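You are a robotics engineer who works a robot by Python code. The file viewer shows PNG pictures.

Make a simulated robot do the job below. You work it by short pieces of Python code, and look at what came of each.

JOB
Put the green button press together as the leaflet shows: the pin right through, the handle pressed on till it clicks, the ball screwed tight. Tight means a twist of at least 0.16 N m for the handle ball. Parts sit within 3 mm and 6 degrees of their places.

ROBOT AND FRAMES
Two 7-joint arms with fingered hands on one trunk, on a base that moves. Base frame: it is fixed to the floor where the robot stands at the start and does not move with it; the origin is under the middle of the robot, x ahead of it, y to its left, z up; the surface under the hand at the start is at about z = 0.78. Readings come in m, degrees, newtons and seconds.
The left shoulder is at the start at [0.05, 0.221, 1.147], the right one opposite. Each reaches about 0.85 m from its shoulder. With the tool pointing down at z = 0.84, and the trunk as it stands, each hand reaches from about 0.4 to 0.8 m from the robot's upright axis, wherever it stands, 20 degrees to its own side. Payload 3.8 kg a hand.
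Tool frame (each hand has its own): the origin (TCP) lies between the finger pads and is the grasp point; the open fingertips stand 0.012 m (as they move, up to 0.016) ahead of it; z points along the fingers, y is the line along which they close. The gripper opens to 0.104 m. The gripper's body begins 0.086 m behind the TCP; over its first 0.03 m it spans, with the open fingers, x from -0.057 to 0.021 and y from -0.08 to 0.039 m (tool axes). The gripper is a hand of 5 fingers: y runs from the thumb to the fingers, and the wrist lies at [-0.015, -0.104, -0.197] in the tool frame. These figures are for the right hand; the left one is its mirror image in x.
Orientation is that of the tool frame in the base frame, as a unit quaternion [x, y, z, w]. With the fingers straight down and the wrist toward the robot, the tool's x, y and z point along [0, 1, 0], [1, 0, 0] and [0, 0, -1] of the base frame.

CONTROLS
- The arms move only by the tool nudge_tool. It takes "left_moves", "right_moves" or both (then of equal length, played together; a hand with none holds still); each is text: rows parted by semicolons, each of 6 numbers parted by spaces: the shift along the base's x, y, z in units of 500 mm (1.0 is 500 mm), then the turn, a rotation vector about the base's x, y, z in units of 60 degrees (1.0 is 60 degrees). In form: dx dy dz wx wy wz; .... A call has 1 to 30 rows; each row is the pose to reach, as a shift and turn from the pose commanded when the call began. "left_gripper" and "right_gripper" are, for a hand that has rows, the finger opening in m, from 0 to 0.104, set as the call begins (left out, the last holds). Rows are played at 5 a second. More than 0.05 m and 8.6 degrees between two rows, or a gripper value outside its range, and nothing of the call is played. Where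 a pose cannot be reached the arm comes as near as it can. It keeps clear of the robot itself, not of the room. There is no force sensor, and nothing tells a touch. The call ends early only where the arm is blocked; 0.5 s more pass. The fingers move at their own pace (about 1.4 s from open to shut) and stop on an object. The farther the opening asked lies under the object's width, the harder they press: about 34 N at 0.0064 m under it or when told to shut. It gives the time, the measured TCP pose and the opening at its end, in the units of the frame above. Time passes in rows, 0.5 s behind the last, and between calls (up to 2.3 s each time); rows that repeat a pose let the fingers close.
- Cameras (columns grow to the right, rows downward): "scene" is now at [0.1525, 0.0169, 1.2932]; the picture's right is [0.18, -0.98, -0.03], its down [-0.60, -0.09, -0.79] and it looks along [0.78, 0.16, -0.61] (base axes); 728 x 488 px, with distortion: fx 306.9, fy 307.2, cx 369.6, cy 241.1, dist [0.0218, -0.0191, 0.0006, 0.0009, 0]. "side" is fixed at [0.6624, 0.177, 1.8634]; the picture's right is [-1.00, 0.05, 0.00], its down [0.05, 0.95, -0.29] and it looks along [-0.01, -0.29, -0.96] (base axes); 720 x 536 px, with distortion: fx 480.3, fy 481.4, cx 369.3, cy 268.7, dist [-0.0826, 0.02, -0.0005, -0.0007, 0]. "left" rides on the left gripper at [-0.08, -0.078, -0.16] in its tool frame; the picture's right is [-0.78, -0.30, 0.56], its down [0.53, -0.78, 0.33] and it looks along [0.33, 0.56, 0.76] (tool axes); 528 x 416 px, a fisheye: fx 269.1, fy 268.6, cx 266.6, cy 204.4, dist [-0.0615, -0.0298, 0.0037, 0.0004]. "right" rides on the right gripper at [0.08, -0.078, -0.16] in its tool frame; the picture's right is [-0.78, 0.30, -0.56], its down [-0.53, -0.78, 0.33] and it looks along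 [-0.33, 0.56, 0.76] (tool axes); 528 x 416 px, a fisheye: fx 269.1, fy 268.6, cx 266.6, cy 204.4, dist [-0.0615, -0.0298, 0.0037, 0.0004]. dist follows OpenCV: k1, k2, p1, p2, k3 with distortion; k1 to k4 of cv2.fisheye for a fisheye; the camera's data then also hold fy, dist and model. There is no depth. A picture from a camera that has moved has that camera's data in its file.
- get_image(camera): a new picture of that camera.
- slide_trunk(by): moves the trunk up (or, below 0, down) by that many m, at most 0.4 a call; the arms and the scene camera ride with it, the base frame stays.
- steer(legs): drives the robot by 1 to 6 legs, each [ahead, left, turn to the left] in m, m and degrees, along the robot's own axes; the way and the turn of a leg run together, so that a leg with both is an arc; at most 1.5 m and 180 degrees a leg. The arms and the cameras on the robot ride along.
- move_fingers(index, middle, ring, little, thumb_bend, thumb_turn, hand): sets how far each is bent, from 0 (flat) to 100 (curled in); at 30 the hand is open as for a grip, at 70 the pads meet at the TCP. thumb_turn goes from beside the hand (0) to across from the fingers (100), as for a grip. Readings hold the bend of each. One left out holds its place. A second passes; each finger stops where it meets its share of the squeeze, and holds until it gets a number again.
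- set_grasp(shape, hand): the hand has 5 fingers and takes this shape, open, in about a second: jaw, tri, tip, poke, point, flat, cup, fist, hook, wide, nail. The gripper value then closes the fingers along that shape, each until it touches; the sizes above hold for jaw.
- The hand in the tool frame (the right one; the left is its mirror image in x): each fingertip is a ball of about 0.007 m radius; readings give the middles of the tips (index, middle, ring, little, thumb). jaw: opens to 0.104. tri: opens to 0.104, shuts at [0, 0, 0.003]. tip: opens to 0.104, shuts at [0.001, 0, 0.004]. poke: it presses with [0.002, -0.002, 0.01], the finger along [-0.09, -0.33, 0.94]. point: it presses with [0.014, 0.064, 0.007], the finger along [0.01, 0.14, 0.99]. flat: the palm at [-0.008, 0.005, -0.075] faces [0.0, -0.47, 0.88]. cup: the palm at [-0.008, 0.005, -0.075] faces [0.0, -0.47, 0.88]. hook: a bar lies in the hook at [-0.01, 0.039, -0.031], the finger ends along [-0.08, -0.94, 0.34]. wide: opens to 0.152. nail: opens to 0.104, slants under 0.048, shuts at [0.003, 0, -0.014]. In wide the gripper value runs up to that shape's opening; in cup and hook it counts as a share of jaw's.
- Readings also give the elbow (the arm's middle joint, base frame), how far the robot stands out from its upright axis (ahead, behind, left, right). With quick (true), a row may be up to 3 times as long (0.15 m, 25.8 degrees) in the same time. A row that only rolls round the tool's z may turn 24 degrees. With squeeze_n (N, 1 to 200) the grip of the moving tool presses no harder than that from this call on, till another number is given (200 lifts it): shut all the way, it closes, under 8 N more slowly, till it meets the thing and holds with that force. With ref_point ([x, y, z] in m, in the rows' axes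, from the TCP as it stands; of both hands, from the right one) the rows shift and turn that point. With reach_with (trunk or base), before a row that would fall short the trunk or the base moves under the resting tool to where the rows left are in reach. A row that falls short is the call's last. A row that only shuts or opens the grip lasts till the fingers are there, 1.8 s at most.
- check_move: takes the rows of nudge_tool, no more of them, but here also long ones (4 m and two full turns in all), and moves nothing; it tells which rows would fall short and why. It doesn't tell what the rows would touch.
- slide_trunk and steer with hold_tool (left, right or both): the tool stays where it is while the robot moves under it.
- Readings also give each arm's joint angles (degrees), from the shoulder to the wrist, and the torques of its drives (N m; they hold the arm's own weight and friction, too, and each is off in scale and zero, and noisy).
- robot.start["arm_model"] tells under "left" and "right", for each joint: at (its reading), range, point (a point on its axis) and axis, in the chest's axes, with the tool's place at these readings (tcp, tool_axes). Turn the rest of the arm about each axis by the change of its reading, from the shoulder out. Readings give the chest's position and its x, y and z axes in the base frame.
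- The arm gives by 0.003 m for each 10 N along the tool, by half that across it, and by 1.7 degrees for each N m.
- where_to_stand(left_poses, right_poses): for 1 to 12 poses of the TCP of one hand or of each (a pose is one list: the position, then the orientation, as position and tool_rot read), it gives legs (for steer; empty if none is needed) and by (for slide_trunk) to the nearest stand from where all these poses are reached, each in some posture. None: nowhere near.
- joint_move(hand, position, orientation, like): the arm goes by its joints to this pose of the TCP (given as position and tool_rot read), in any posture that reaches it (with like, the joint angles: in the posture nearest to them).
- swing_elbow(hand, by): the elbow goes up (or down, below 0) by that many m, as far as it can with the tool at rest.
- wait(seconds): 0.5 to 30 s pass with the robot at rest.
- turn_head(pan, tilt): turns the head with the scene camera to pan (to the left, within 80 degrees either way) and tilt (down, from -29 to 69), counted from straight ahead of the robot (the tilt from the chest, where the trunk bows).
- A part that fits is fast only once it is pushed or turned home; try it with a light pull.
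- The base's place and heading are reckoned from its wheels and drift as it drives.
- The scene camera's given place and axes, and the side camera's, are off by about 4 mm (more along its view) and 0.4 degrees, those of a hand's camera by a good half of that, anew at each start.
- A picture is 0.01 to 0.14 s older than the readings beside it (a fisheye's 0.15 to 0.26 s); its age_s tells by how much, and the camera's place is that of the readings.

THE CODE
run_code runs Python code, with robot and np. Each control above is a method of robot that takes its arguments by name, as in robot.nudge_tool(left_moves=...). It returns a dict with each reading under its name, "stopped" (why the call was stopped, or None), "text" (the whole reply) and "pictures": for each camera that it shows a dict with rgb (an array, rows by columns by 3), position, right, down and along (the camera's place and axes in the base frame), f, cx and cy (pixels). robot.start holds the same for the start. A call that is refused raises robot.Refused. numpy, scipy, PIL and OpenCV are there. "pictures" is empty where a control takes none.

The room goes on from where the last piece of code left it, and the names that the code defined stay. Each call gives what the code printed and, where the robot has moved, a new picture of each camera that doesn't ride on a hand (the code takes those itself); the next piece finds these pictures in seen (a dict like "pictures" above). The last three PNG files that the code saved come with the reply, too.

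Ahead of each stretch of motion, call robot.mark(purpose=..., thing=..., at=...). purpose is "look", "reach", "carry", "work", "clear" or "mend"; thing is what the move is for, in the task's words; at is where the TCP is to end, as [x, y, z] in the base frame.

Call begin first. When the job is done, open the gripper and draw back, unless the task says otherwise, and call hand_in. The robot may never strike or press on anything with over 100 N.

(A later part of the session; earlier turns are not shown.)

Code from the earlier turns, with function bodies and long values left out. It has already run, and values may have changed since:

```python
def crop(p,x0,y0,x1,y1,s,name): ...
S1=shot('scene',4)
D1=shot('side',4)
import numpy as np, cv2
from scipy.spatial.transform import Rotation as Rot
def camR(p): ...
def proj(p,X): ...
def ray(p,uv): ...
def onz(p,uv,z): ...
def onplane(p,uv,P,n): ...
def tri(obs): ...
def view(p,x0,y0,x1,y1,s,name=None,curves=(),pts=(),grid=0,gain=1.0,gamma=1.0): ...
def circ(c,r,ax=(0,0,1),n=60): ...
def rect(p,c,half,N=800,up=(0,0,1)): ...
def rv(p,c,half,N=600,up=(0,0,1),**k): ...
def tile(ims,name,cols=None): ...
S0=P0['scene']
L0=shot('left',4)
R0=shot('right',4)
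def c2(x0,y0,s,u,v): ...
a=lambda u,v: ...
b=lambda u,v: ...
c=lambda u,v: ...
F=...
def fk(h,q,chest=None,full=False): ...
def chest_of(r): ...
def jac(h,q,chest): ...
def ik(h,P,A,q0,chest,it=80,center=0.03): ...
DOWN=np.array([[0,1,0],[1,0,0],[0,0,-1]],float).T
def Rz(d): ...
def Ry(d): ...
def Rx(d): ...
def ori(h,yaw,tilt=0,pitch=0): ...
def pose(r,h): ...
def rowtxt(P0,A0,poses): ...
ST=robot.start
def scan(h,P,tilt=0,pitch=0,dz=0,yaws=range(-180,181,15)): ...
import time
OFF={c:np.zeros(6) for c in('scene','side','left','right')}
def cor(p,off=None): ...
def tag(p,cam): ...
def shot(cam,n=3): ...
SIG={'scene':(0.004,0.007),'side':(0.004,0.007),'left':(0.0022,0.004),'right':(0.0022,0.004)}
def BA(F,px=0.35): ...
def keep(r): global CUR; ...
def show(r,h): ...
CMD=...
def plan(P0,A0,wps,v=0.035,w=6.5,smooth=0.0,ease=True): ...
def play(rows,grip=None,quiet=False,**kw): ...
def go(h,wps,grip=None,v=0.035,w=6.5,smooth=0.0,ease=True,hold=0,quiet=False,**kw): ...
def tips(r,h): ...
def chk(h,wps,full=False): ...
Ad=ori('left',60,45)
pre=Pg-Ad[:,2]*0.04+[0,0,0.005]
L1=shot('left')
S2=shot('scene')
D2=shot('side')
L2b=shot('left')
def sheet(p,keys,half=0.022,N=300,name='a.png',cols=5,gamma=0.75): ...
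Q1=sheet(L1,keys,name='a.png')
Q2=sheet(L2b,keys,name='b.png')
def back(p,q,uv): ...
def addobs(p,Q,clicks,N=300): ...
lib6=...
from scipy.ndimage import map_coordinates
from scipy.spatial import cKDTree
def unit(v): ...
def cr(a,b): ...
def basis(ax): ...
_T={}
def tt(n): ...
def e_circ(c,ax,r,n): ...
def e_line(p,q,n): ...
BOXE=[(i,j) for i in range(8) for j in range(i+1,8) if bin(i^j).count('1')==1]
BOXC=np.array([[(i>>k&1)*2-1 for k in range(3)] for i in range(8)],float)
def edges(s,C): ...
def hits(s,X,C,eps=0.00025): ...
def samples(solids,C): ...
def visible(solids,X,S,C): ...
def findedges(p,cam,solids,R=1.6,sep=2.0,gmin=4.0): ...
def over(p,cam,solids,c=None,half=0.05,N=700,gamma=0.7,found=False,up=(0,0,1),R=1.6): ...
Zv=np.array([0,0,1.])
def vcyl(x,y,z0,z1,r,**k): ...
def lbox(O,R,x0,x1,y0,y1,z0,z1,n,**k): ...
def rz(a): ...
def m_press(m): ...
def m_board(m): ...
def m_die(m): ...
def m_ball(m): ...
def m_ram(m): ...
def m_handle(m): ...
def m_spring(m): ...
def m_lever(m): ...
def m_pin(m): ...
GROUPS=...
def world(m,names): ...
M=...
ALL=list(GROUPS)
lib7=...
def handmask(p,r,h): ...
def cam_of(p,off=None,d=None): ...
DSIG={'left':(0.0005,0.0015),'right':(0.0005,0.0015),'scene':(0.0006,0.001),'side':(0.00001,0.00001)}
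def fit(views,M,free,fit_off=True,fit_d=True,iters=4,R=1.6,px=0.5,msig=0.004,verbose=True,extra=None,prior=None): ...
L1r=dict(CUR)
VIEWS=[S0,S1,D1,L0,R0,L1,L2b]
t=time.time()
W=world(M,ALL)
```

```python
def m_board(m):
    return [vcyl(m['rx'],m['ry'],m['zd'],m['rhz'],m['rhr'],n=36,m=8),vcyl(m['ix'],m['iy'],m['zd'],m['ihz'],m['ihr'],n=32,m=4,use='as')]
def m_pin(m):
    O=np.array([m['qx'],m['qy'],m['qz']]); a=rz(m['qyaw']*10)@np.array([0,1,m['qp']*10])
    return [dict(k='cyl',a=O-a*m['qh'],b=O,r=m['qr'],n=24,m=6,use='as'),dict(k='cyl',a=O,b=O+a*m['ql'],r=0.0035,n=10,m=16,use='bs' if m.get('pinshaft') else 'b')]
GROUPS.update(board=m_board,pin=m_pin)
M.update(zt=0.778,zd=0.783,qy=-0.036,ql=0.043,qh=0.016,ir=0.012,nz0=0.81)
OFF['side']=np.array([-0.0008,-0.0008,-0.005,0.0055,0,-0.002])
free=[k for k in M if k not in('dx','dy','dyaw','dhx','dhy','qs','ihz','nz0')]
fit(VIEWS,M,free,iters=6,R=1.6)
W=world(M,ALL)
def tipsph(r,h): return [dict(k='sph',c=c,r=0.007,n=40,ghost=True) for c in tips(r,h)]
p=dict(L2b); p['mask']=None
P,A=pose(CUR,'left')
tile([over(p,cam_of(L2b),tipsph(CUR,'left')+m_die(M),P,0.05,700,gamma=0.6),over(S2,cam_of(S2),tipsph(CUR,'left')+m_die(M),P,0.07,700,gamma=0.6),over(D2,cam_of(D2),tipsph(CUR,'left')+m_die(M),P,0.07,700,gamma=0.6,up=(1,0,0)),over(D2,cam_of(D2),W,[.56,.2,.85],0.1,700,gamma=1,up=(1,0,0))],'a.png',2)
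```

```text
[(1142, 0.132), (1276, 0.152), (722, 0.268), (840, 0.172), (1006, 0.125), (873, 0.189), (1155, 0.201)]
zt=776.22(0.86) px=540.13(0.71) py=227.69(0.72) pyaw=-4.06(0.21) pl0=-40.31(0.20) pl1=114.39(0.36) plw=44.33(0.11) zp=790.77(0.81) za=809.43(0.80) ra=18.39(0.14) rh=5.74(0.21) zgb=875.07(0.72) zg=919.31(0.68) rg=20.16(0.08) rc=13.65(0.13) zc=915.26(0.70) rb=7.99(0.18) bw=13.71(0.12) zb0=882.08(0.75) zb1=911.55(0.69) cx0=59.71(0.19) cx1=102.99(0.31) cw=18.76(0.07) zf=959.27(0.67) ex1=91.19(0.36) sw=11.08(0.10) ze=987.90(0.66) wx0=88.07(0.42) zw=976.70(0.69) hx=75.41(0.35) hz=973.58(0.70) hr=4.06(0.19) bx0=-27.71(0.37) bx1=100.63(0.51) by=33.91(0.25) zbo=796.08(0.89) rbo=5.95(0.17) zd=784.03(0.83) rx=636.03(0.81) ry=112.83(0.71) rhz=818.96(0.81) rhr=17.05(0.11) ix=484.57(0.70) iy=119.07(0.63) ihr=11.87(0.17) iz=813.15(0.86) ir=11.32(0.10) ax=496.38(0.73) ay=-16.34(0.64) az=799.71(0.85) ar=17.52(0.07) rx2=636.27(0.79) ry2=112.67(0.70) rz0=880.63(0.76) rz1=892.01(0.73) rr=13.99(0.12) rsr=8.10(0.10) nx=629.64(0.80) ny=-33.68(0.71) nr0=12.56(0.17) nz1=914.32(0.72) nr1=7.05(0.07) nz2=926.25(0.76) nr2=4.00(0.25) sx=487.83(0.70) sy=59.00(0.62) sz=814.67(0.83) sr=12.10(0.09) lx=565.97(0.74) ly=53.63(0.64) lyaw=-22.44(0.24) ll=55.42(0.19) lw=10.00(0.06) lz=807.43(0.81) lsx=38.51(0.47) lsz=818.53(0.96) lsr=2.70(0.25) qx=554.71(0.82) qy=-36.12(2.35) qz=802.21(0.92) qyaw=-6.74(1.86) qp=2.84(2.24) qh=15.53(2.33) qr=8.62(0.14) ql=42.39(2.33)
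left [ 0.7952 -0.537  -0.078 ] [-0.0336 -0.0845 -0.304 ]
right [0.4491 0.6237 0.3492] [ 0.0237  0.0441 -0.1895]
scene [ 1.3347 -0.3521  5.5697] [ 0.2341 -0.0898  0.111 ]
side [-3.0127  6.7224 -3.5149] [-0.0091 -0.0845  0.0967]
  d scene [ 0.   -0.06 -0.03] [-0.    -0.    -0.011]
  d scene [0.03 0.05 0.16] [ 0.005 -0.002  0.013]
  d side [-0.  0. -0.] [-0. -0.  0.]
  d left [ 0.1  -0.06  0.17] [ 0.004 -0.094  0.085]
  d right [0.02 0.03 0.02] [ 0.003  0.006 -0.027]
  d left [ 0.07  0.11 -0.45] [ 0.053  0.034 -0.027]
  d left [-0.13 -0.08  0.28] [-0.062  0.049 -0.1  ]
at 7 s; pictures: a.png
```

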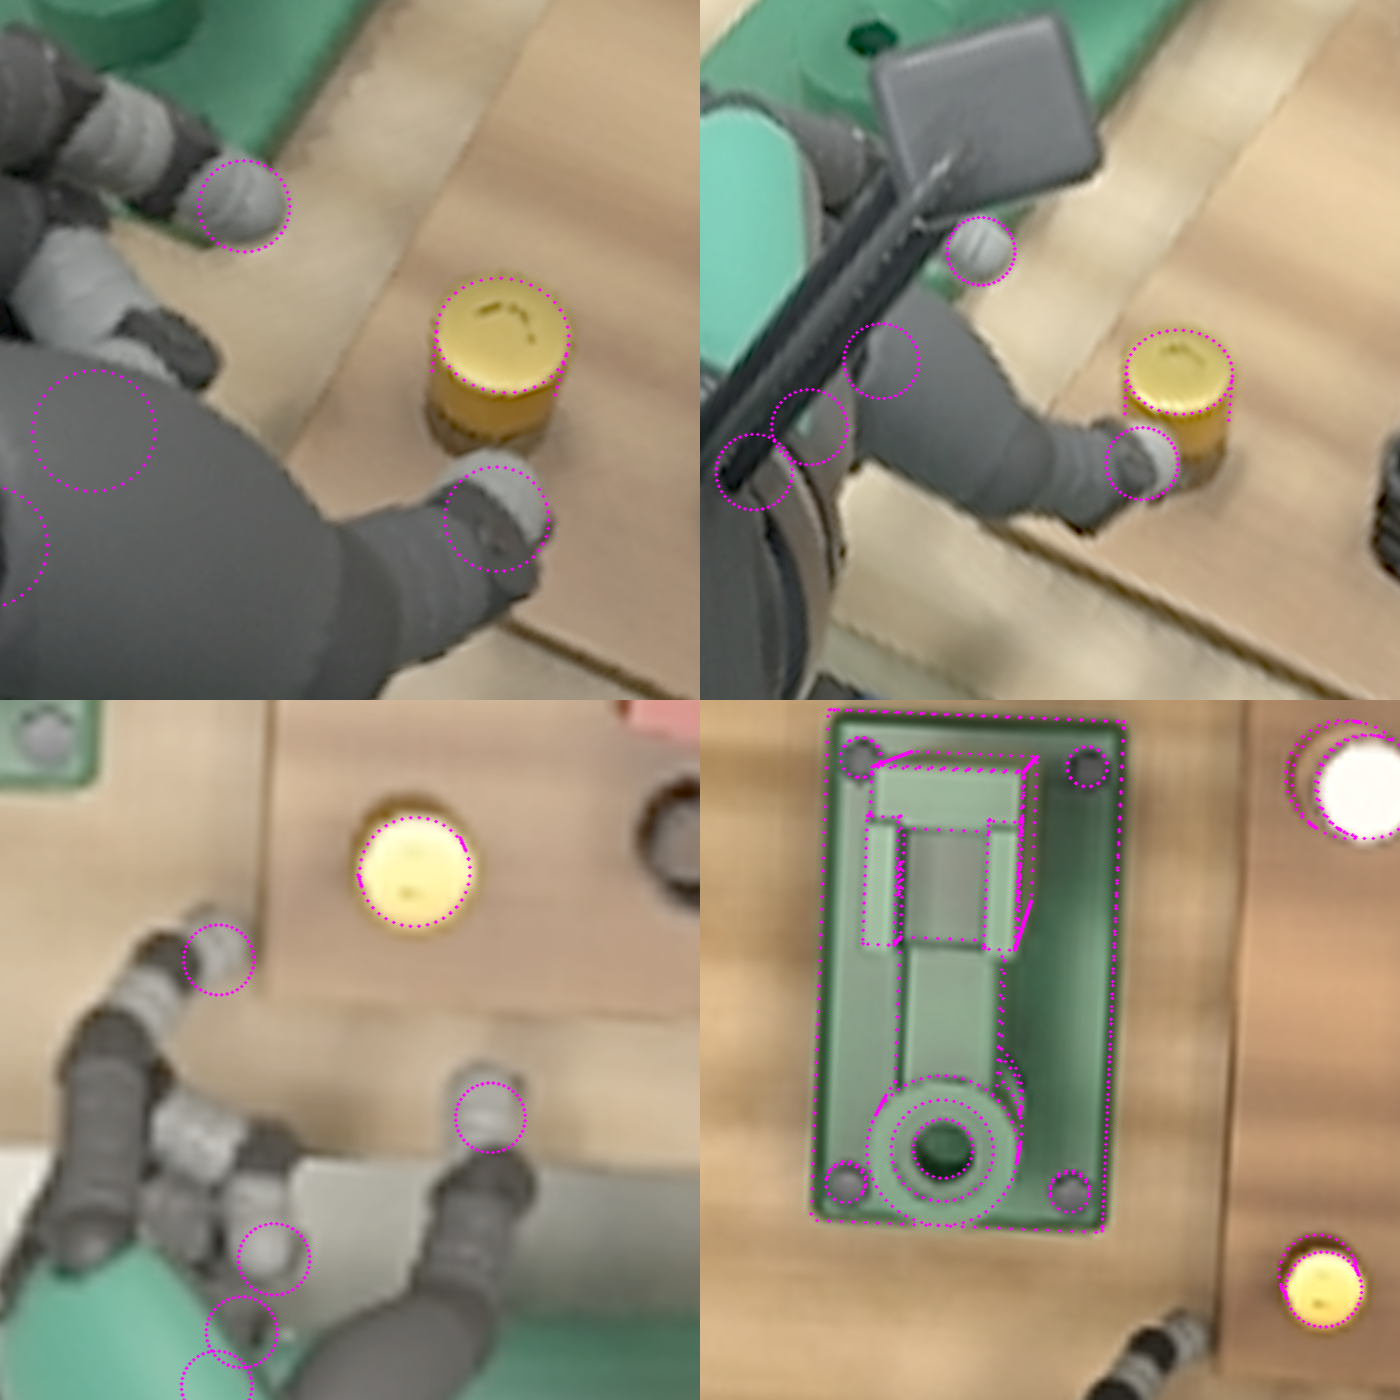

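```python
lib8='''
MOUNT={'left':[],'right':[]}
def hshot(h,groups=None,n=3):
    p=shot(h,n); p['state']=dict(CUR); p['mask']=handmask(p,CUR,h); p['groups']=list(groups if groups is not None else STATIC)
    P,A=pose(CUR,h); MOUNT[h].append((A.T@(p['raw']['position']-P),camR(p['raw'])@A)); p['cmd']=CMD[h]
    return p
def mount(h):
    t=np.mean([m[0] for m in MOUNT[h]],0); R=Rot.from_matrix(np.array([m[1] for m in MOUNT[h]])).mean().as_matrix(); return t,R
def toolof(p,refined=True):
    """tool pose from the hand camera's pose (refined: with this picture's own correction)"""
    t,R=mount(p['cam']); c=cor({k:v for k,v in p.items() if k not in('f32','mask')},p.get('d',np.zeros(6)) if refined else np.zeros(6))
    A=camR(c).T@R; return c['position']-A@t,A
def locate(p,verbose=True,R=2.0):
    fit([p],M,[],fit_off=False,iters=5,R=R,verbose=verbose)
    P,A=toolof(p); P2,A2=toolof(p,False); Pr,Ar=pose(p['state'],p['cam'])
    if verbose: print('  tool(img)',P*1000,' -cmd',(P-p['cmd'][0])*1000,np.degrees(Rot.from_matrix(A@p['cmd'][1].T).as_rotvec()),' cam-cmd',(P2-p['cmd'][0])*1000,' read-cmd',(Pr-p['cmd'][0])*1000)
    return P,A
'''
open('lib8.py','w').write(lib8); exec(lib8)
for p,s in((L0,ST),(L2b,CUR)):
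    P,A=pose(s,'left'); MOUNT['left'].append((A.T@(p['raw']['position']-P),camR(p['raw'])@A))
P,A=pose(ST,'right'); MOUNT['right'].append((A.T@(R0['raw']['position']-P),camR(R0['raw'])@A))
STATIC=list(ALL)
dieC=np.array([M['ix'],M['iy'],0.806])
Pg=dieC-Ad@np.array([0,0,0.0045])+[-0.0005,0.0008,0]
r=go('left',[(Pg,Ad)],v=0.015)
L3=hshot('left',[g for g in ALL if g!='die']); P,A=locate(L3)
print('die in tool',A.T@(dieC-P)*1000); print(MOUNT['left'])
p=dict(L3); p['mask']=None
S3=shot('scene'); D3=shot('side')
tile([over(p,cam_of(L3),tipsph(CUR,'left')+m_die(M),dieC,0.045,600,gamma=0.6),over(S3,cam_of(S3),tipsph(CUR,'left')+m_die(M),dieC,0.06,600,gamma=0.6),over(D3,cam_of(D3),tipsph(CUR,'left')+m_die(M),dieC,0.06,600,gamma=0.8,up=(1,0,0))],'a.png',3)
```

```text
t 8.4 stopped None left P [0.4817 0.121  0.8091] w 0.048 bend [52.0, 93.0, 95.0, 96.0, 52.0, 100.0]
  q [28.9, 42.2, -60.0, 124.2, -16.4, -86.6, 140.5] tau [9.75, 2.66, 4.18, 4.52, -0.8, 0.04, 0.11] chest [0.0111, -0.0002, 1.1517]
  dev mm [ 0.3828 -0.4632 -0.082 ] deg [-0.0796  0.1834 -0.305 ]
  tips [[0.0003, 0.0316, 0.0038], [0.0087, -0.0042, -0.0471], [0.0248, -0.0069, -0.0552], [0.036, -0.0086, -0.062], [0.0004, -0.0319, 0.0027]]
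[(899, 0.452)]

  d left [-0.4   1.2  -0.35] [ 0.224  0.161 -0.101]
  tool(img) [480.923  120.6956 808.4568]  -cmd [-0.3941 -0.7675 -0.7252] [ 0.0216  0.4461 -0.2701]  cam-cmd [ 1.551  -0.1701  0.2554]  read-cmd [ 0.3828 -0.4632 -0.082 ]
die in tool [-1.1029  0.4464  4.5362]
[(array([-0.0813, -0.0792, -0.1614]), array([[-0.775 , -0.2972,  0.5576],
       [ 0.5357, -0.7771,  0.3304],
       [ 0.3351,  0.5548,  0.7615]])), (array([-0.0799, -0.0797, -0.1608]), array([[-0.7767, -0.297 ,  0.5555],
       [ 0.5351, -0.7764,  0.333 ],
       [ 0.3324,  0.5559,  0.7619]])), (array([-0.0819, -0.0787, -0.1603]), array([[-0.7751, -0.2964,  0.5581],
       [ 0.5366, -0.7751,  0.3336],
       [ 0.3337,  0.558 ,  0.7598]]))]
at 8 s; pictures: scene, side, a.png
```

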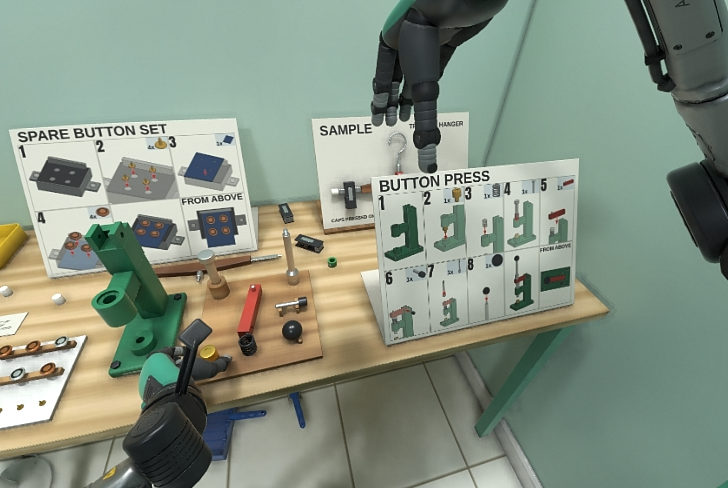

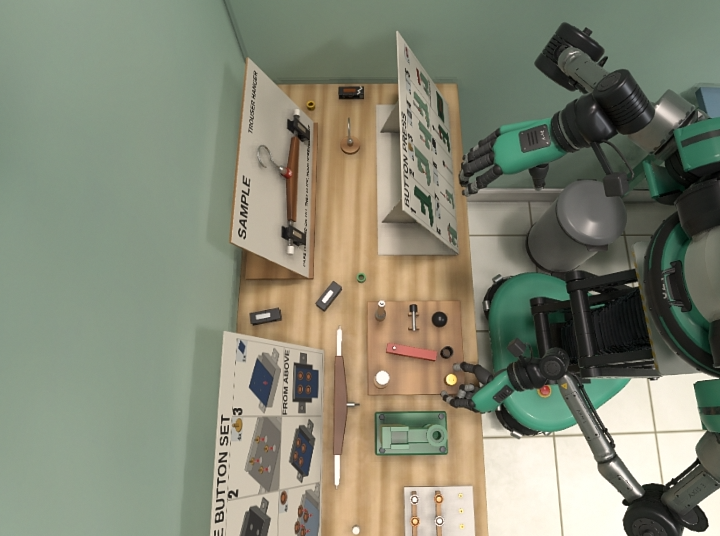

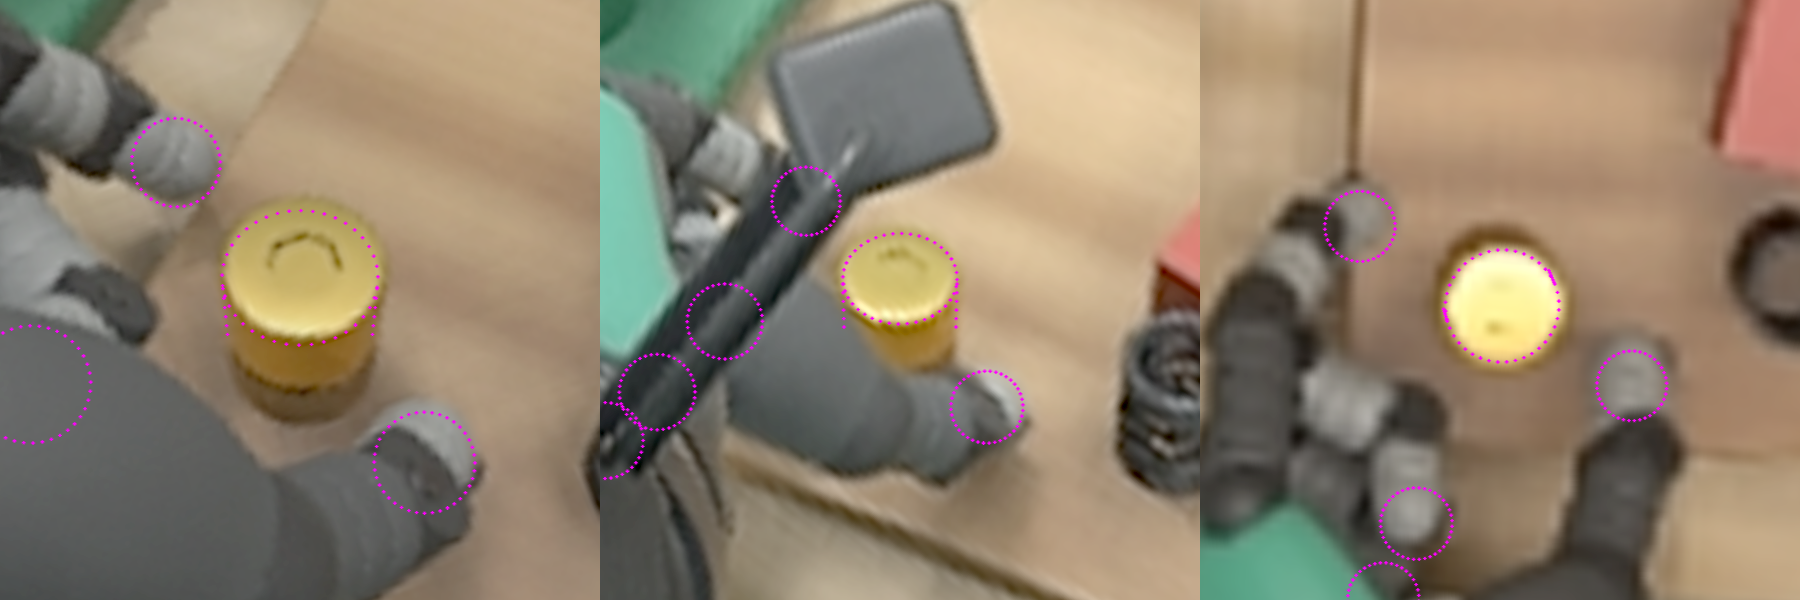

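```python
L3b=hshot('left',[g for g in ALL if g!='die']); P,A=locate(L3b); MOUNT['left'].pop()
print(L3['raw']['position'],L3b['raw']['position'],L3['age_s'],L3b['age_s'],np.abs(L3['rgb'].astype(float)-L3b['rgb']).mean())
print('die in tool',A.T@(dieC-P)*1000)
W=world(M,ALL)
tile([over(L3b,cam_of(L3b),W,[.56,.227,.885],0.125,1100,found=True)],'a.png')
tile([over(L3b,cam_of(L3b),W,[.545,.045,.82],0.14,1100,found=True)],'b.png')
```

```text
[(900, 0.457)]

  d left [-0.38  1.19 -0.36] [ 0.225  0.161 -0.096]
  tool(img) [480.6432 120.6096 808.3822]  -cmd [-0.674  -0.8536 -0.7998] [-0.01    0.4529 -0.2787]  cam-cmd [ 1.259  -0.2434  0.1709]  read-cmd [ 0.3828 -0.4632 -0.082 ]
[0.3947 0.0812 0.9807] [0.3947 0.0812 0.9807] 0.197 0.197 0.701294798951049
die in tool [-1.2964  0.6634  4.6216]
at 8 s; pictures: a.png, b.png
```

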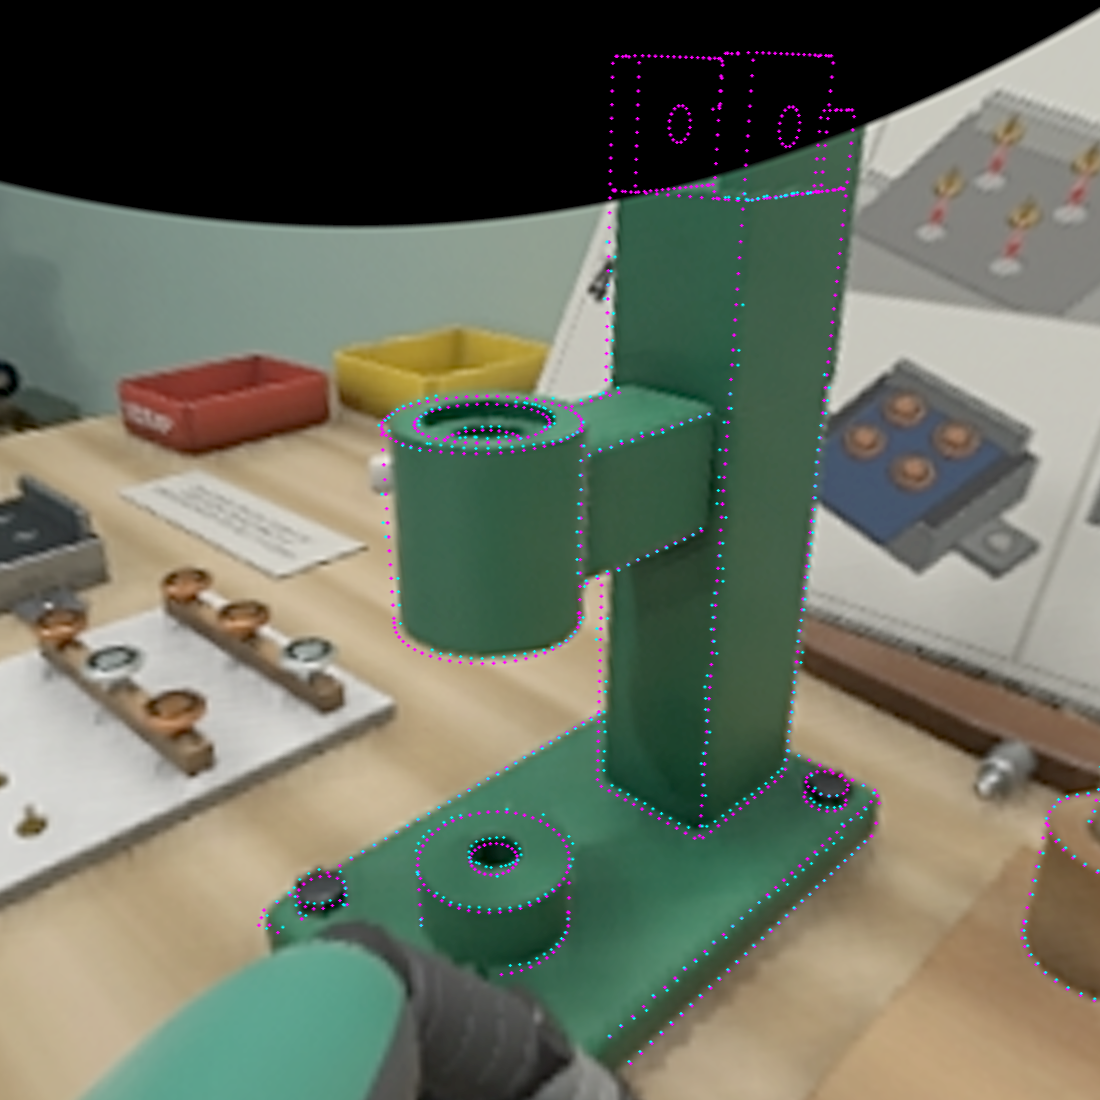

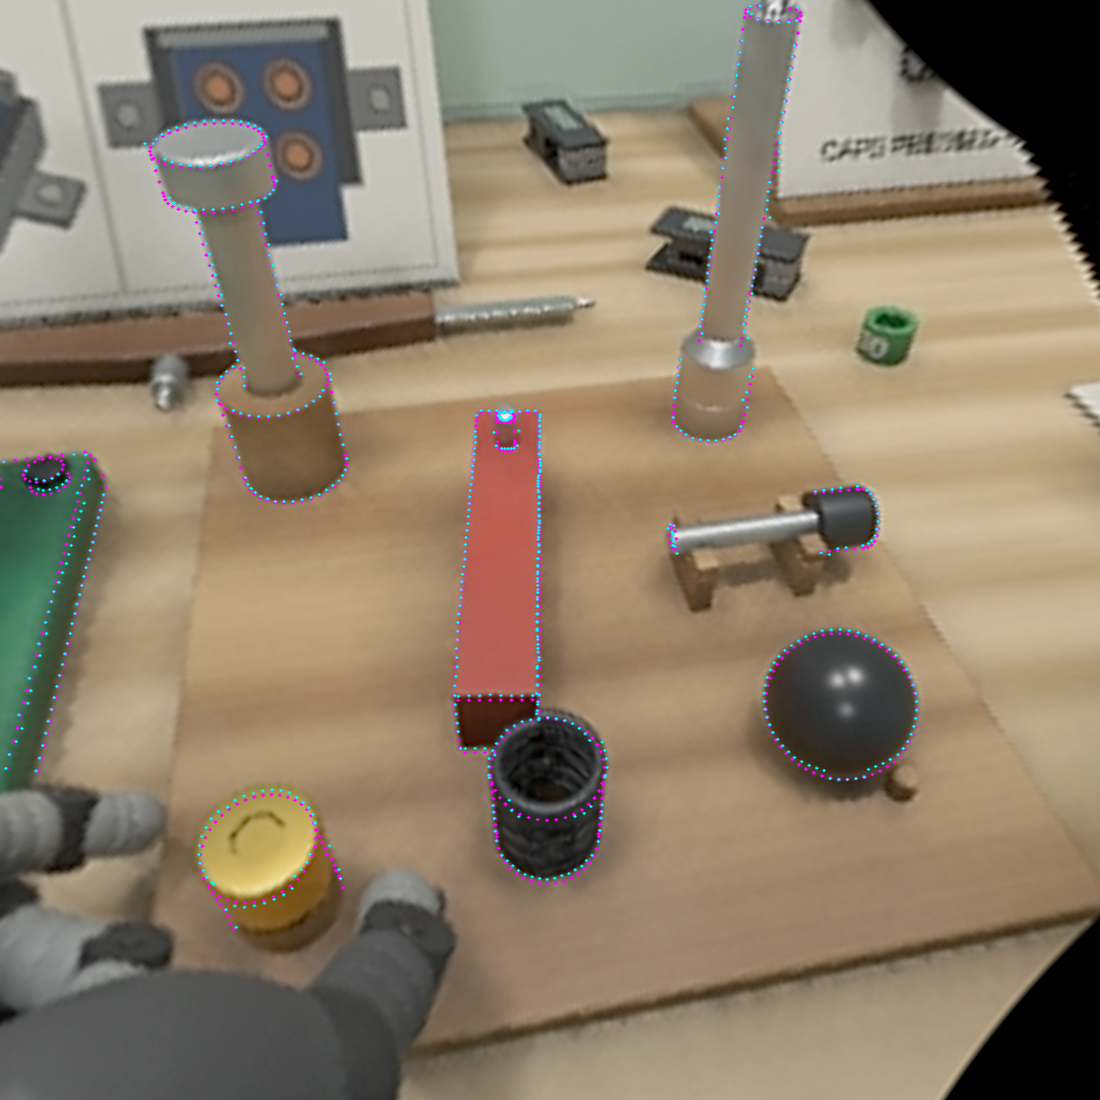

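```python
L3b['d']=np.zeros(6); L3b['dsig']=(0.004,0.01)
fit([L3b],M,[],fit_off=False,iters=10,R=3.5)
P,A=locate(L3b)
print('die in tool',A.T@(dieC-P)*1000, 'approach dir', Ad[:,2])
tile([over(L3b,cam_of(L3b),W,[.56,.227,.885],0.125,1100,found=True)],'a.png')
tile([over(L3b,cam_of(L3b),W,[.545,.045,.82],0.14,1100,found=True)],'b.png')
```

```text
[(1054, 0.238)]

  d left [-2.19  2.51 -0.33] [ 0.107 -0.06   0.106]
[(1054, 0.237)]

  d left [-2.2   2.48 -0.34] [ 0.115 -0.059  0.107]
  tool(img) [479.8751 120.856  807.7103]  -cmd [-1.4421 -0.6072 -1.4716] [-0.1311  0.1665 -0.2264]  cam-cmd [ 1.551  -0.1701  0.2554]  read-cmd [ 0.3828 -0.4632 -0.082 ]
die in tool [-2.3042  0.8295  4.7094] approach dir [ 0.6124 -0.3536 -0.7071]
at 8 s; pictures: a.png, b.png
```

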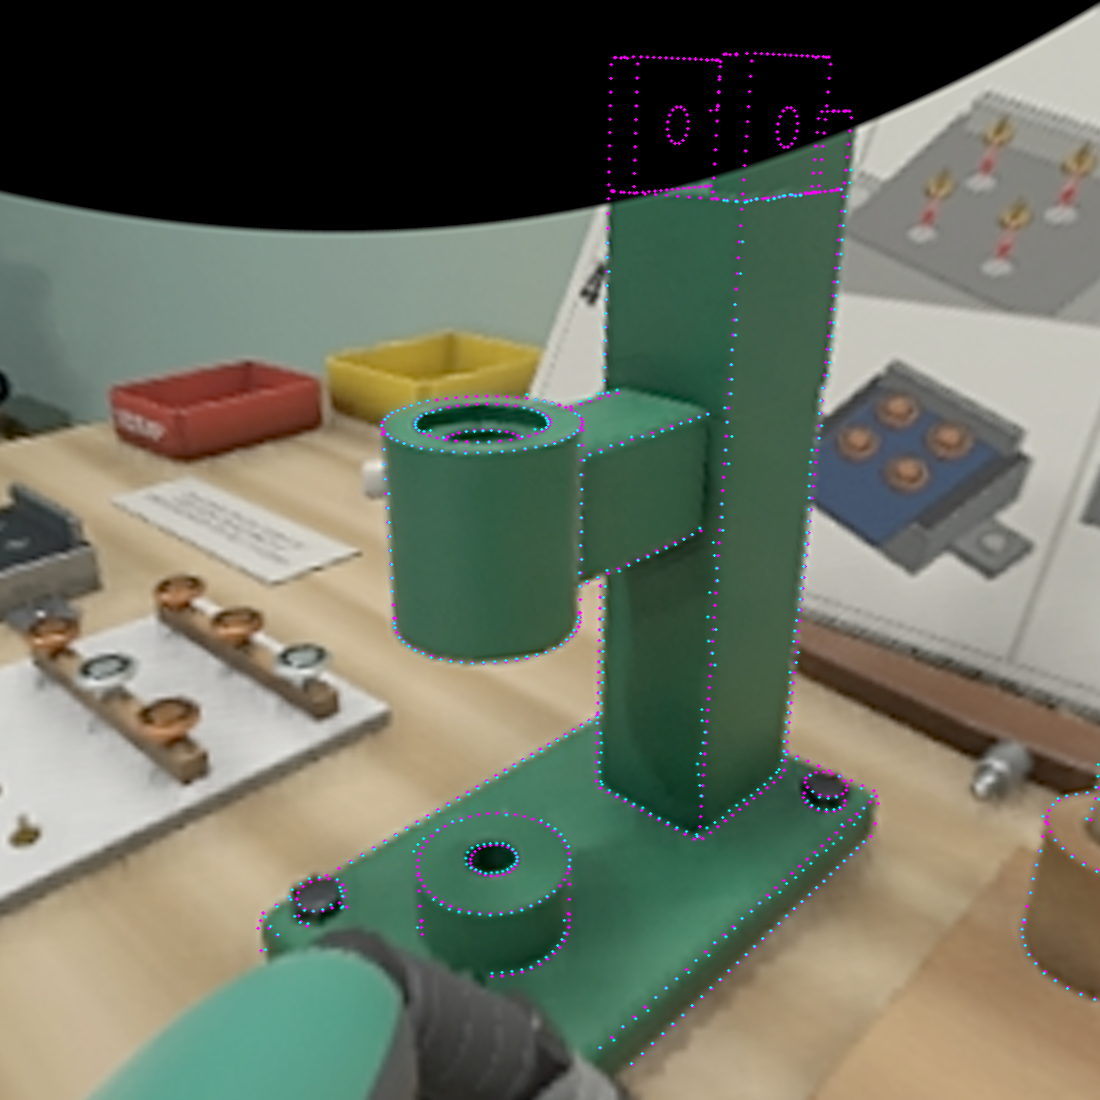

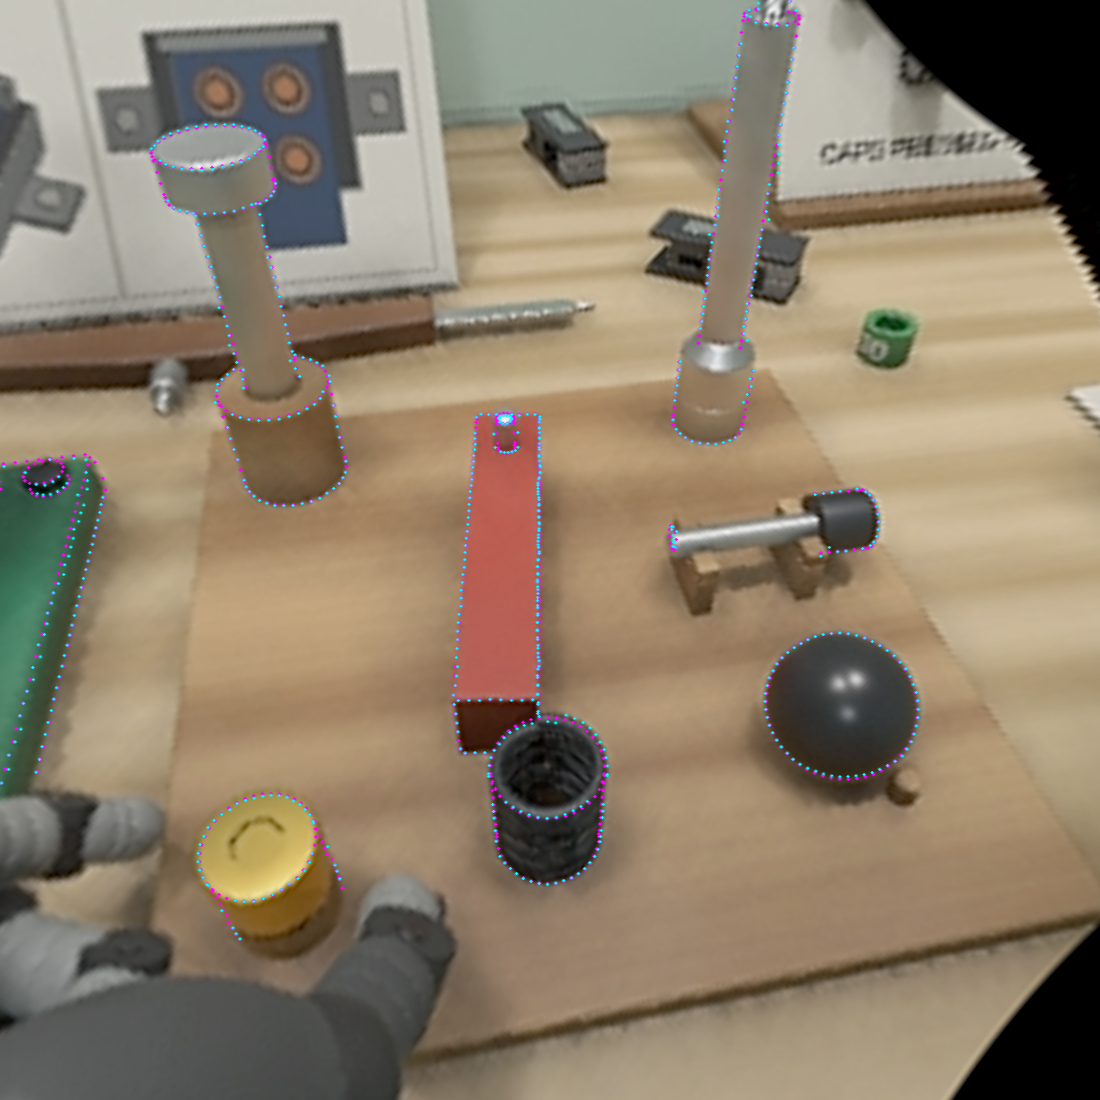

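```python
L0['state']=dict(ST); R0['state']=dict(ST); L0['cmd']=(np.array([0.4485,0.2353,1.1323]),DOWN); R0['cmd']=(np.array([0.43,-0.1584,1.1715]),DOWN)
c1=(np.array([0.455,0.135,0.94]),ori('left',18,15)); L1['cmd']=c1
L1r['left_tool_rot']=Rot.from_matrix(Rot.from_rotvec(np.radians([0.1369,0.4038,-0.1677])).as_matrix()@c1[1]).as_quat(); L1['state']=L1r
c2_=(pre,Ad); L2b['cmd']=c2_; s=dict(L1r); s['left_position']=[0.4542,0.134,0.8457]; s['left_tool_rot']=Rot.from_matrix(Rot.from_rotvec(np.radians([-0.1106,0.237,-0.1751])).as_matrix()@Ad).as_quat(); L2b['state']=s
L3b['groups']=ALL
for p in(L0,L1,L2b,L3b,R0): p['dsig']=(0.0015,0.002)
VIEWS=[S0,S1,D1,L0,R0,L1,L2b,L3b]
fit(VIEWS,M,free,iters=6,R=1.6)
for p in(L0,L1,L2b,L3b):
    c=cam_of(p); print('--')
    for nm,(P,A) in(('read',pose(p['state'],'left')),('cmd',p['cmd'])):
        print(nm,'img cam in tool',A.T@(c['position']-P)*1000,np.degrees(Rot.from_matrix(camR(c)@A@mount('left')[1].T).as_rotvec()),' given cam in tool',A.T@(p['raw']['position']-P)*1000,np.degrees(Rot.from_matrix(camR(p['raw'])@A@mount('left')[1].T).as_rotvec()))
```

```text
[(1131, 0.132), (1266, 0.153), (710, 0.267), (836, 0.17), (1000, 0.133), (867, 0.19), (1151, 0.187), (1093, 0.211)]
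zt=776.51(0.88) px=539.86(0.92) py=228.11(0.94) pyaw=-4.06(0.21) pl0=-40.33(0.19) pl1=114.14(0.39) plw=44.28(0.12) zp=790.92(0.84) za=809.63(0.82) ra=18.40(0.12) rh=5.73(0.18) zgb=875.27(0.74) zg=919.55(0.71) rg=20.12(0.07) rc=13.58(0.12) zc=915.45(0.72) rb=8.01(0.17) bw=13.76(0.12) zb0=882.23(0.76) zb1=911.70(0.72) cx0=59.90(0.19) cx1=102.87(0.32) cw=18.74(0.07) zf=959.39(0.71) ex1=91.36(0.38) sw=11.10(0.10) ze=988.06(0.70) wx0=87.94(0.44) zw=977.04(0.73) hx=75.59(0.36) hz=973.73(0.74) hr=4.06(0.20) bx0=-27.82(0.27) bx1=100.75(0.43) by=34.17(0.21) zbo=796.35(0.86) rbo=5.91(0.13) zd=784.25(0.85) rx=635.64(1.01) ry=113.26(0.92) rhz=819.12(0.82) rhr=17.09(0.09) ix=484.19(0.87) iy=119.47(0.84) ihr=11.89(0.14) iz=813.39(0.87) ir=11.27(0.07) ax=496.05(0.89) ay=-15.97(0.85) az=800.08(0.87) ar=17.53(0.07) rx2=635.89(1.00) ry2=113.05(0.92) rz0=880.94(0.76) rz1=892.31(0.74) rr=14.02(0.11) rsr=8.08(0.08) nx=629.27(1.00) ny=-33.27(0.92) nr0=12.55(0.14) nz1=914.49(0.74) nr1=7.07(0.06) nz2=926.54(0.78) nr2=3.90(0.19) sx=487.73(0.86) sy=59.22(0.83) sz=815.45(0.83) sr=12.33(0.07) lx=565.66(0.92) ly=54.04(0.86) lyaw=-22.42(0.23) ll=55.39(0.19) lw=9.98(0.05) lz=807.60(0.83) lsx=38.50(0.42) lsz=818.71(0.92) lsr=2.68(0.22) qx=554.33(0.97) qy=-35.93(2.38) qz=802.48(0.90) qyaw=-7.02(1.69) qp=1.89(1.96) qh=15.30(2.34) qr=8.64(0.12) ql=42.34(2.34)
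left [-0.0455 -0.0989 -0.3424] [ 0.0306 -0.0725 -0.2729]
right [0.3454 0.4108 0.1237] [ 0.027   0.0754 -0.1791]
scene [ 1.1622 -0.8085  5.3707] [ 0.2783 -0.0694  0.1157]
side [-3.6104  7.6807 -3.6926] [-0.0383 -0.1306  0.1389]
  d scene [-0.02 -0.11 -0.02] [-0.002  0.003 -0.016]
  d scene [0.05 0.09 0.14] [ 0.007 -0.004  0.019]
  d side [-0.  0. -0.] [-0. -0.  0.]
  d left [ 0.26 -0.46  0.52] [-0.016 -0.159  0.059]
  d right [0.16 0.19 0.06] [ 0.007  0.019 -0.045]
  d left [ 0.89 -0.55 -0.59] [ 0.069  0.089 -0.061]
  d left [ 0.4  -0.89  0.29] [-0.096  0.066 -0.142]
  d left [-1.57  1.86 -0.38] [ 0.051 -0.015  0.075]
--
read img cam in tool [ -81.7344  -78.6981 -161.3317] [ 0.13   -0.2082 -0.2566]  given cam in tool [ -81.3283  -79.1717 -161.3973] [ 0.1147  0.0232 -0.043 ]
cmd img cam in tool [ -81.5062  -78.9263 -161.3357] [ 0.0429 -0.2276 -0.1847]  given cam in tool [ -81.1  -79.4 -161.4] [0.0278 0.0037 0.0292]
--
read img cam in tool [ -82.2737  -77.5212 -161.2923] [ 0.0398 -0.0615 -0.2367]  given cam in tool [ -80.9608  -77.2552 -160.8321] [-0.0592 -0.0777  0.0969]
cmd img cam in tool [ -83.4112  -77.4241 -160.7706] [ 0.3643 -0.0887 -0.5589]  given cam in tool [ -82.0966  -77.1594 -160.3144] [ 0.2654 -0.1042 -0.2253]
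--
read img cam in tool [ -80.7561  -79.0504 -161.011 ] [-0.0755 -0.0994 -0.3586]  given cam in tool [ -79.9364  -79.6799 -160.8392] [-0.0094 -0.0934  0.056 ]
cmd img cam in tool [ -81.9004  -79.4101 -160.4442] [ 0.198  -0.1223 -0.5126]  given cam in tool [ -81.0806  -80.0408 -160.2776] [ 0.2643 -0.1152 -0.098 ]
--
read img cam in tool [ -79.9891  -80.0277 -161.1231] [-0.0237 -0.0166 -0.211 ]  given cam in tool [ -81.9408  -78.7435 -160.2647] [-0.1054  0.0702 -0.0131]
cmd img cam in tool [ -80.5226  -79.4533 -160.9582] [ 0.21   -0.135  -0.4647]  given cam in tool [ -82.4748  -78.1775 -160.0883] [ 0.1283 -0.048  -0.2669]
at 8 s; pictures: none, as the robot has not moved
```

```python
DSIG.update(left=(0.0015,0.002),right=(0.0015,0.002))
def locate(p,verbose=True,R=3.5):
    p['d']=np.zeros(6)
    fit([p],M,[],fit_off=False,iters=7,R=R,verbose=False)
    fit([p],M,[],fit_off=False,iters=3,R=1.4,verbose=verbose)
    P,A=toolof(p); P2,A2=toolof(p,False); Pr,Ar=pose(p['state'],p['cam'])
    if verbose: print('  tool(img)',P*1000,' -cmd',(P-p['cmd'][0])*1000,np.degrees(Rot.from_matrix(A@p['cmd'][1].T).as_rotvec()),' cam-cmd',(P2-p['cmd'][0])*1000,' read-cmd',(Pr-p['cmd'][0])*1000)
    return P,A
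Pg2=Pg+np.array([0.0008,-0.0005,0])
r=go('left',[(Pg2,Ad)],grip=0.0,hold=3,squeeze_n=12)
L4=hshot('left',[g for g in ALL if g!='die']); P,A=locate(L4)
print('die in tool',A.T@(dieC-P)*1000)
p=dict(L4); p['mask']=None
S4=shot('scene'); D4=shot('side')
tile([over(p,cam_of(L4),tipsph(CUR,'left')+m_die(M),dieC,0.045,600,gamma=0.6),over(S4,cam_of(S4),tipsph(CUR,'left')+m_die(M),dieC,0.06,600,gamma=0.6),over(D4,cam_of(D4),tipsph(CUR,'left')+m_die(M),dieC,0.06,600,gamma=0.8,up=(1,0,0))],'a.png',3)
```

```text
t 11.1 stopped None left P [0.4825 0.1184 0.8092] w 0.0198 bend [63.0, 100.0, 100.0, 100.0, 63.0, 100.0]
  q [29.0, 41.9, -60.1, 124.0, -16.4, -86.6, 140.4] tau [9.58, 2.79, 4.92, 4.21, -1.03, -0.26, 0.07] chest [0.0111, -0.0004, 1.1517]
  dev mm [ 0.3828 -2.5632  0.018 ] deg [-0.0408  0.3279 -0.2888]
  tips [[0.0013, 0.0152, 0.0027], [0.0085, -0.0034, -0.0581], [0.0248, -0.0059, -0.0644], [0.037, -0.0062, -0.0697], [-0.0002, -0.0182, 0.0026]]
[(969, 0.224)]

  d left [0.26 1.09 1.39] [ 0.017 -0.123  0.034]
  tool(img) [482.9357 118.2459 806.948 ]  -cmd [ 0.8185 -2.7173 -2.234 ] [-0.0849  0.1349 -0.2577]  cam-cmd [ 0.21   -1.9762 -0.576 ]  read-cmd [ 0.3828 -2.5632  0.018 ]
die in tool [-0.0397  1.541   1.3732]
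at 11 s; pictures: scene, side, a.png
```

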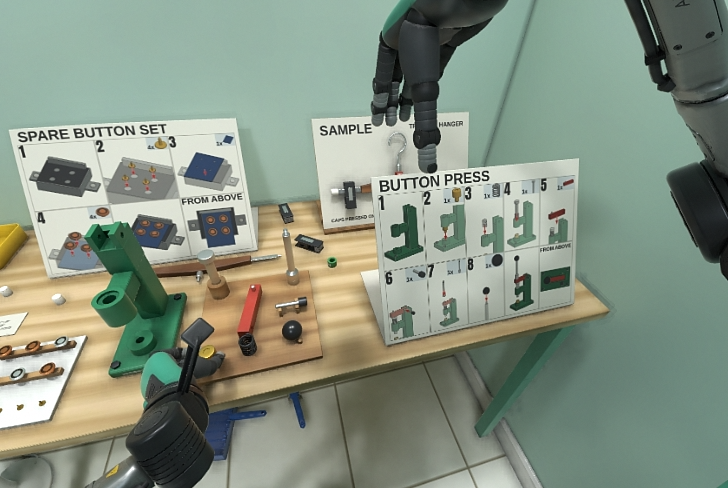

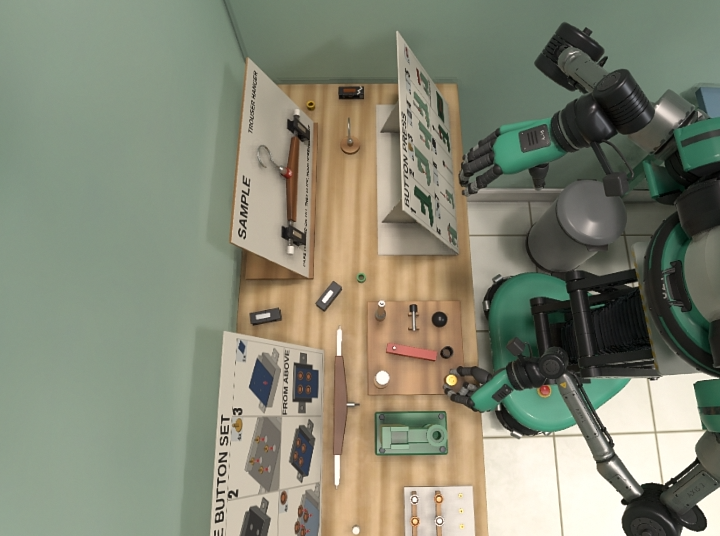

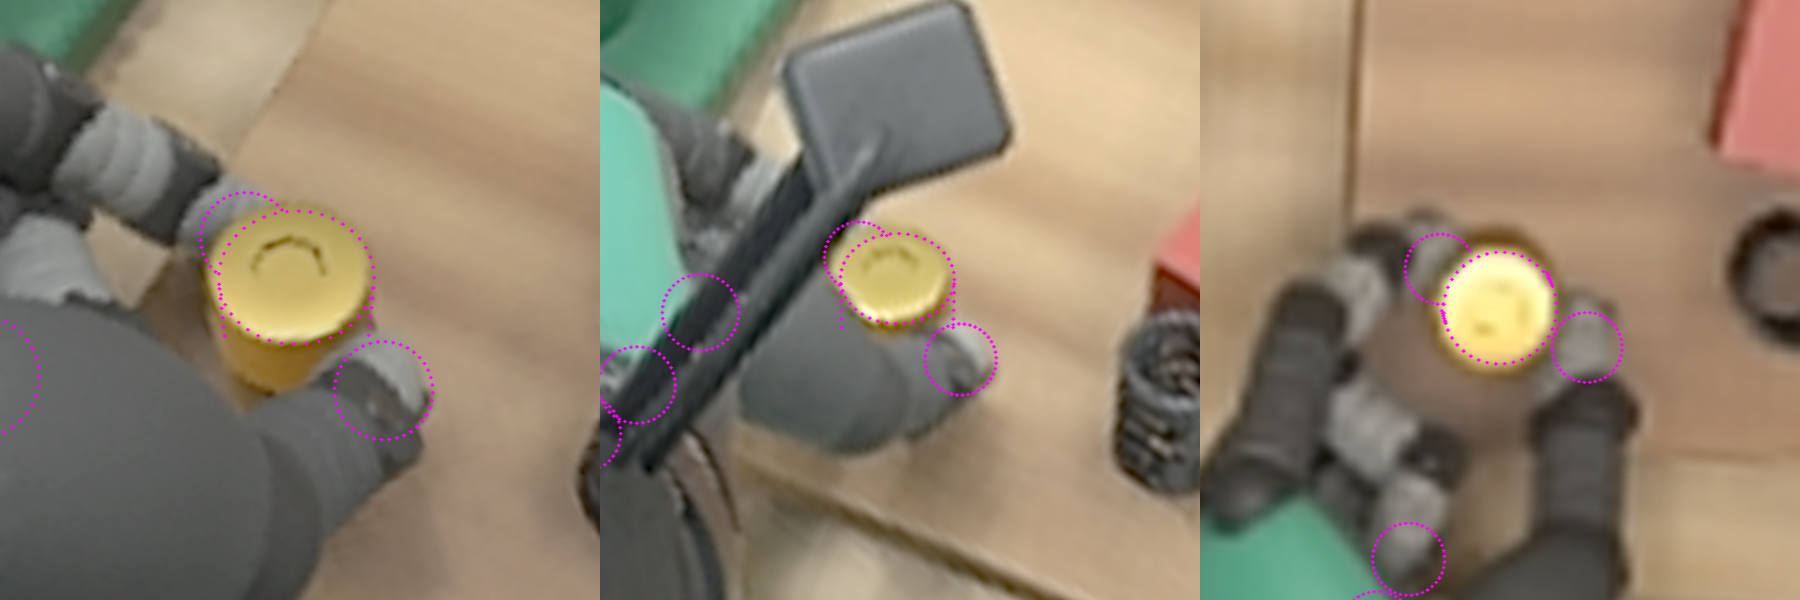

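```python
STATIC=[g for g in ALL if g!='die']
fw=np.array([np.cos(np.radians(-30)),np.sin(np.radians(-30)),0])
anv=np.array([M['px'],M['py'],0])
off=Pg2+[0,-0.002,0]-dieC; off[2]=0
zc=Pg2[2]+0.033
w1=Pg2+[0,-0.0018,0.006]; w2=Pg2+[0,-0.002,0.03]; w3=np.array([0.484,0.222,zc]); w4=anv+off-fw*0.03+[0,0,zc]
print(w4); chk('left',[(w1,Ad),(w2,Ad),(w3,Ad),(w4,Ad)])
robot.mark(purpose="carry", thing="die", at=[float(x) for x in anv+off+[0,0,0.82]])
rows=plan(*CMD['left'],[(w1,Ad),(Pg2+[0,-0.002,0.02],Ad)],v=0.007,ease=False)
rows+=plan(*rows[-1],[(w2+[0,0.008,0.003],Ad),(w3,Ad),(w4+[-0.012,0.003,0],Ad),(w4,Ad)],v=0.022,smooth=0.5)
rows+=[rows[-1]]
r=play({'left':rows})
L5=hshot('left'); P,A=locate(L5)
S5=shot('scene'); D5=shot('side'); R5=shot('right')
c=P+A@np.array([0,0,0.003])
tile([over(L5,cam_of(L5),world(M,['press']),c+fw*0.012,0.05,750,gamma=0.6),rv(cam_of(S5),c,0.05,750,gamma=0.6),rv(cam_of(R5),c,0.05,750,gamma=0.6),rv(cam_of(D5),c,0.05,750,gamma=0.8,up=(1,0,0))],'a.png',2)
```

```text
[0.5114 0.243  0.8422]
every row is in reach
t 13.9 stopped None left P [0.5113 0.2411 0.8416] w 0.0198 bend [63.0, 100.0, 100.0, 100.0, 63.0, 100.0]
  q [26.8, 64.3, -47.3, 127.4, -0.2, -71.0, 141.0] tau [10.05, 5.38, 6.35, 3.33, -0.88, 0.07, 0.07] chest [0.0114, -0.0005, 1.15]
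  dev mm [-0.1278 -1.9026 -0.582 ] deg [ 0.0227  0.156  -0.2626]
  tips [[0.0001, 0.0154, 0.0041], [0.0081, -0.0016, -0.0586], [0.0263, -0.0043, -0.0659], [0.0365, -0.0053, -0.0694], [-0.0002, -0.0182, 0.0026]]
[(930, 0.192)]

  d left [-2.4   1.88  1.21] [ 0.031 -0.056  0.088]
  tool(img) [511.8709 242.4937 838.3536]  -cmd [ 0.4431 -0.5089 -3.8284] [-0.1497  0.1755 -0.3347]  cam-cmd [ 2.2613 -1.2851 -1.3677]  read-cmd [-0.1278 -1.9026 -0.582 ]
at 14 s; pictures: scene, side, a.png
```

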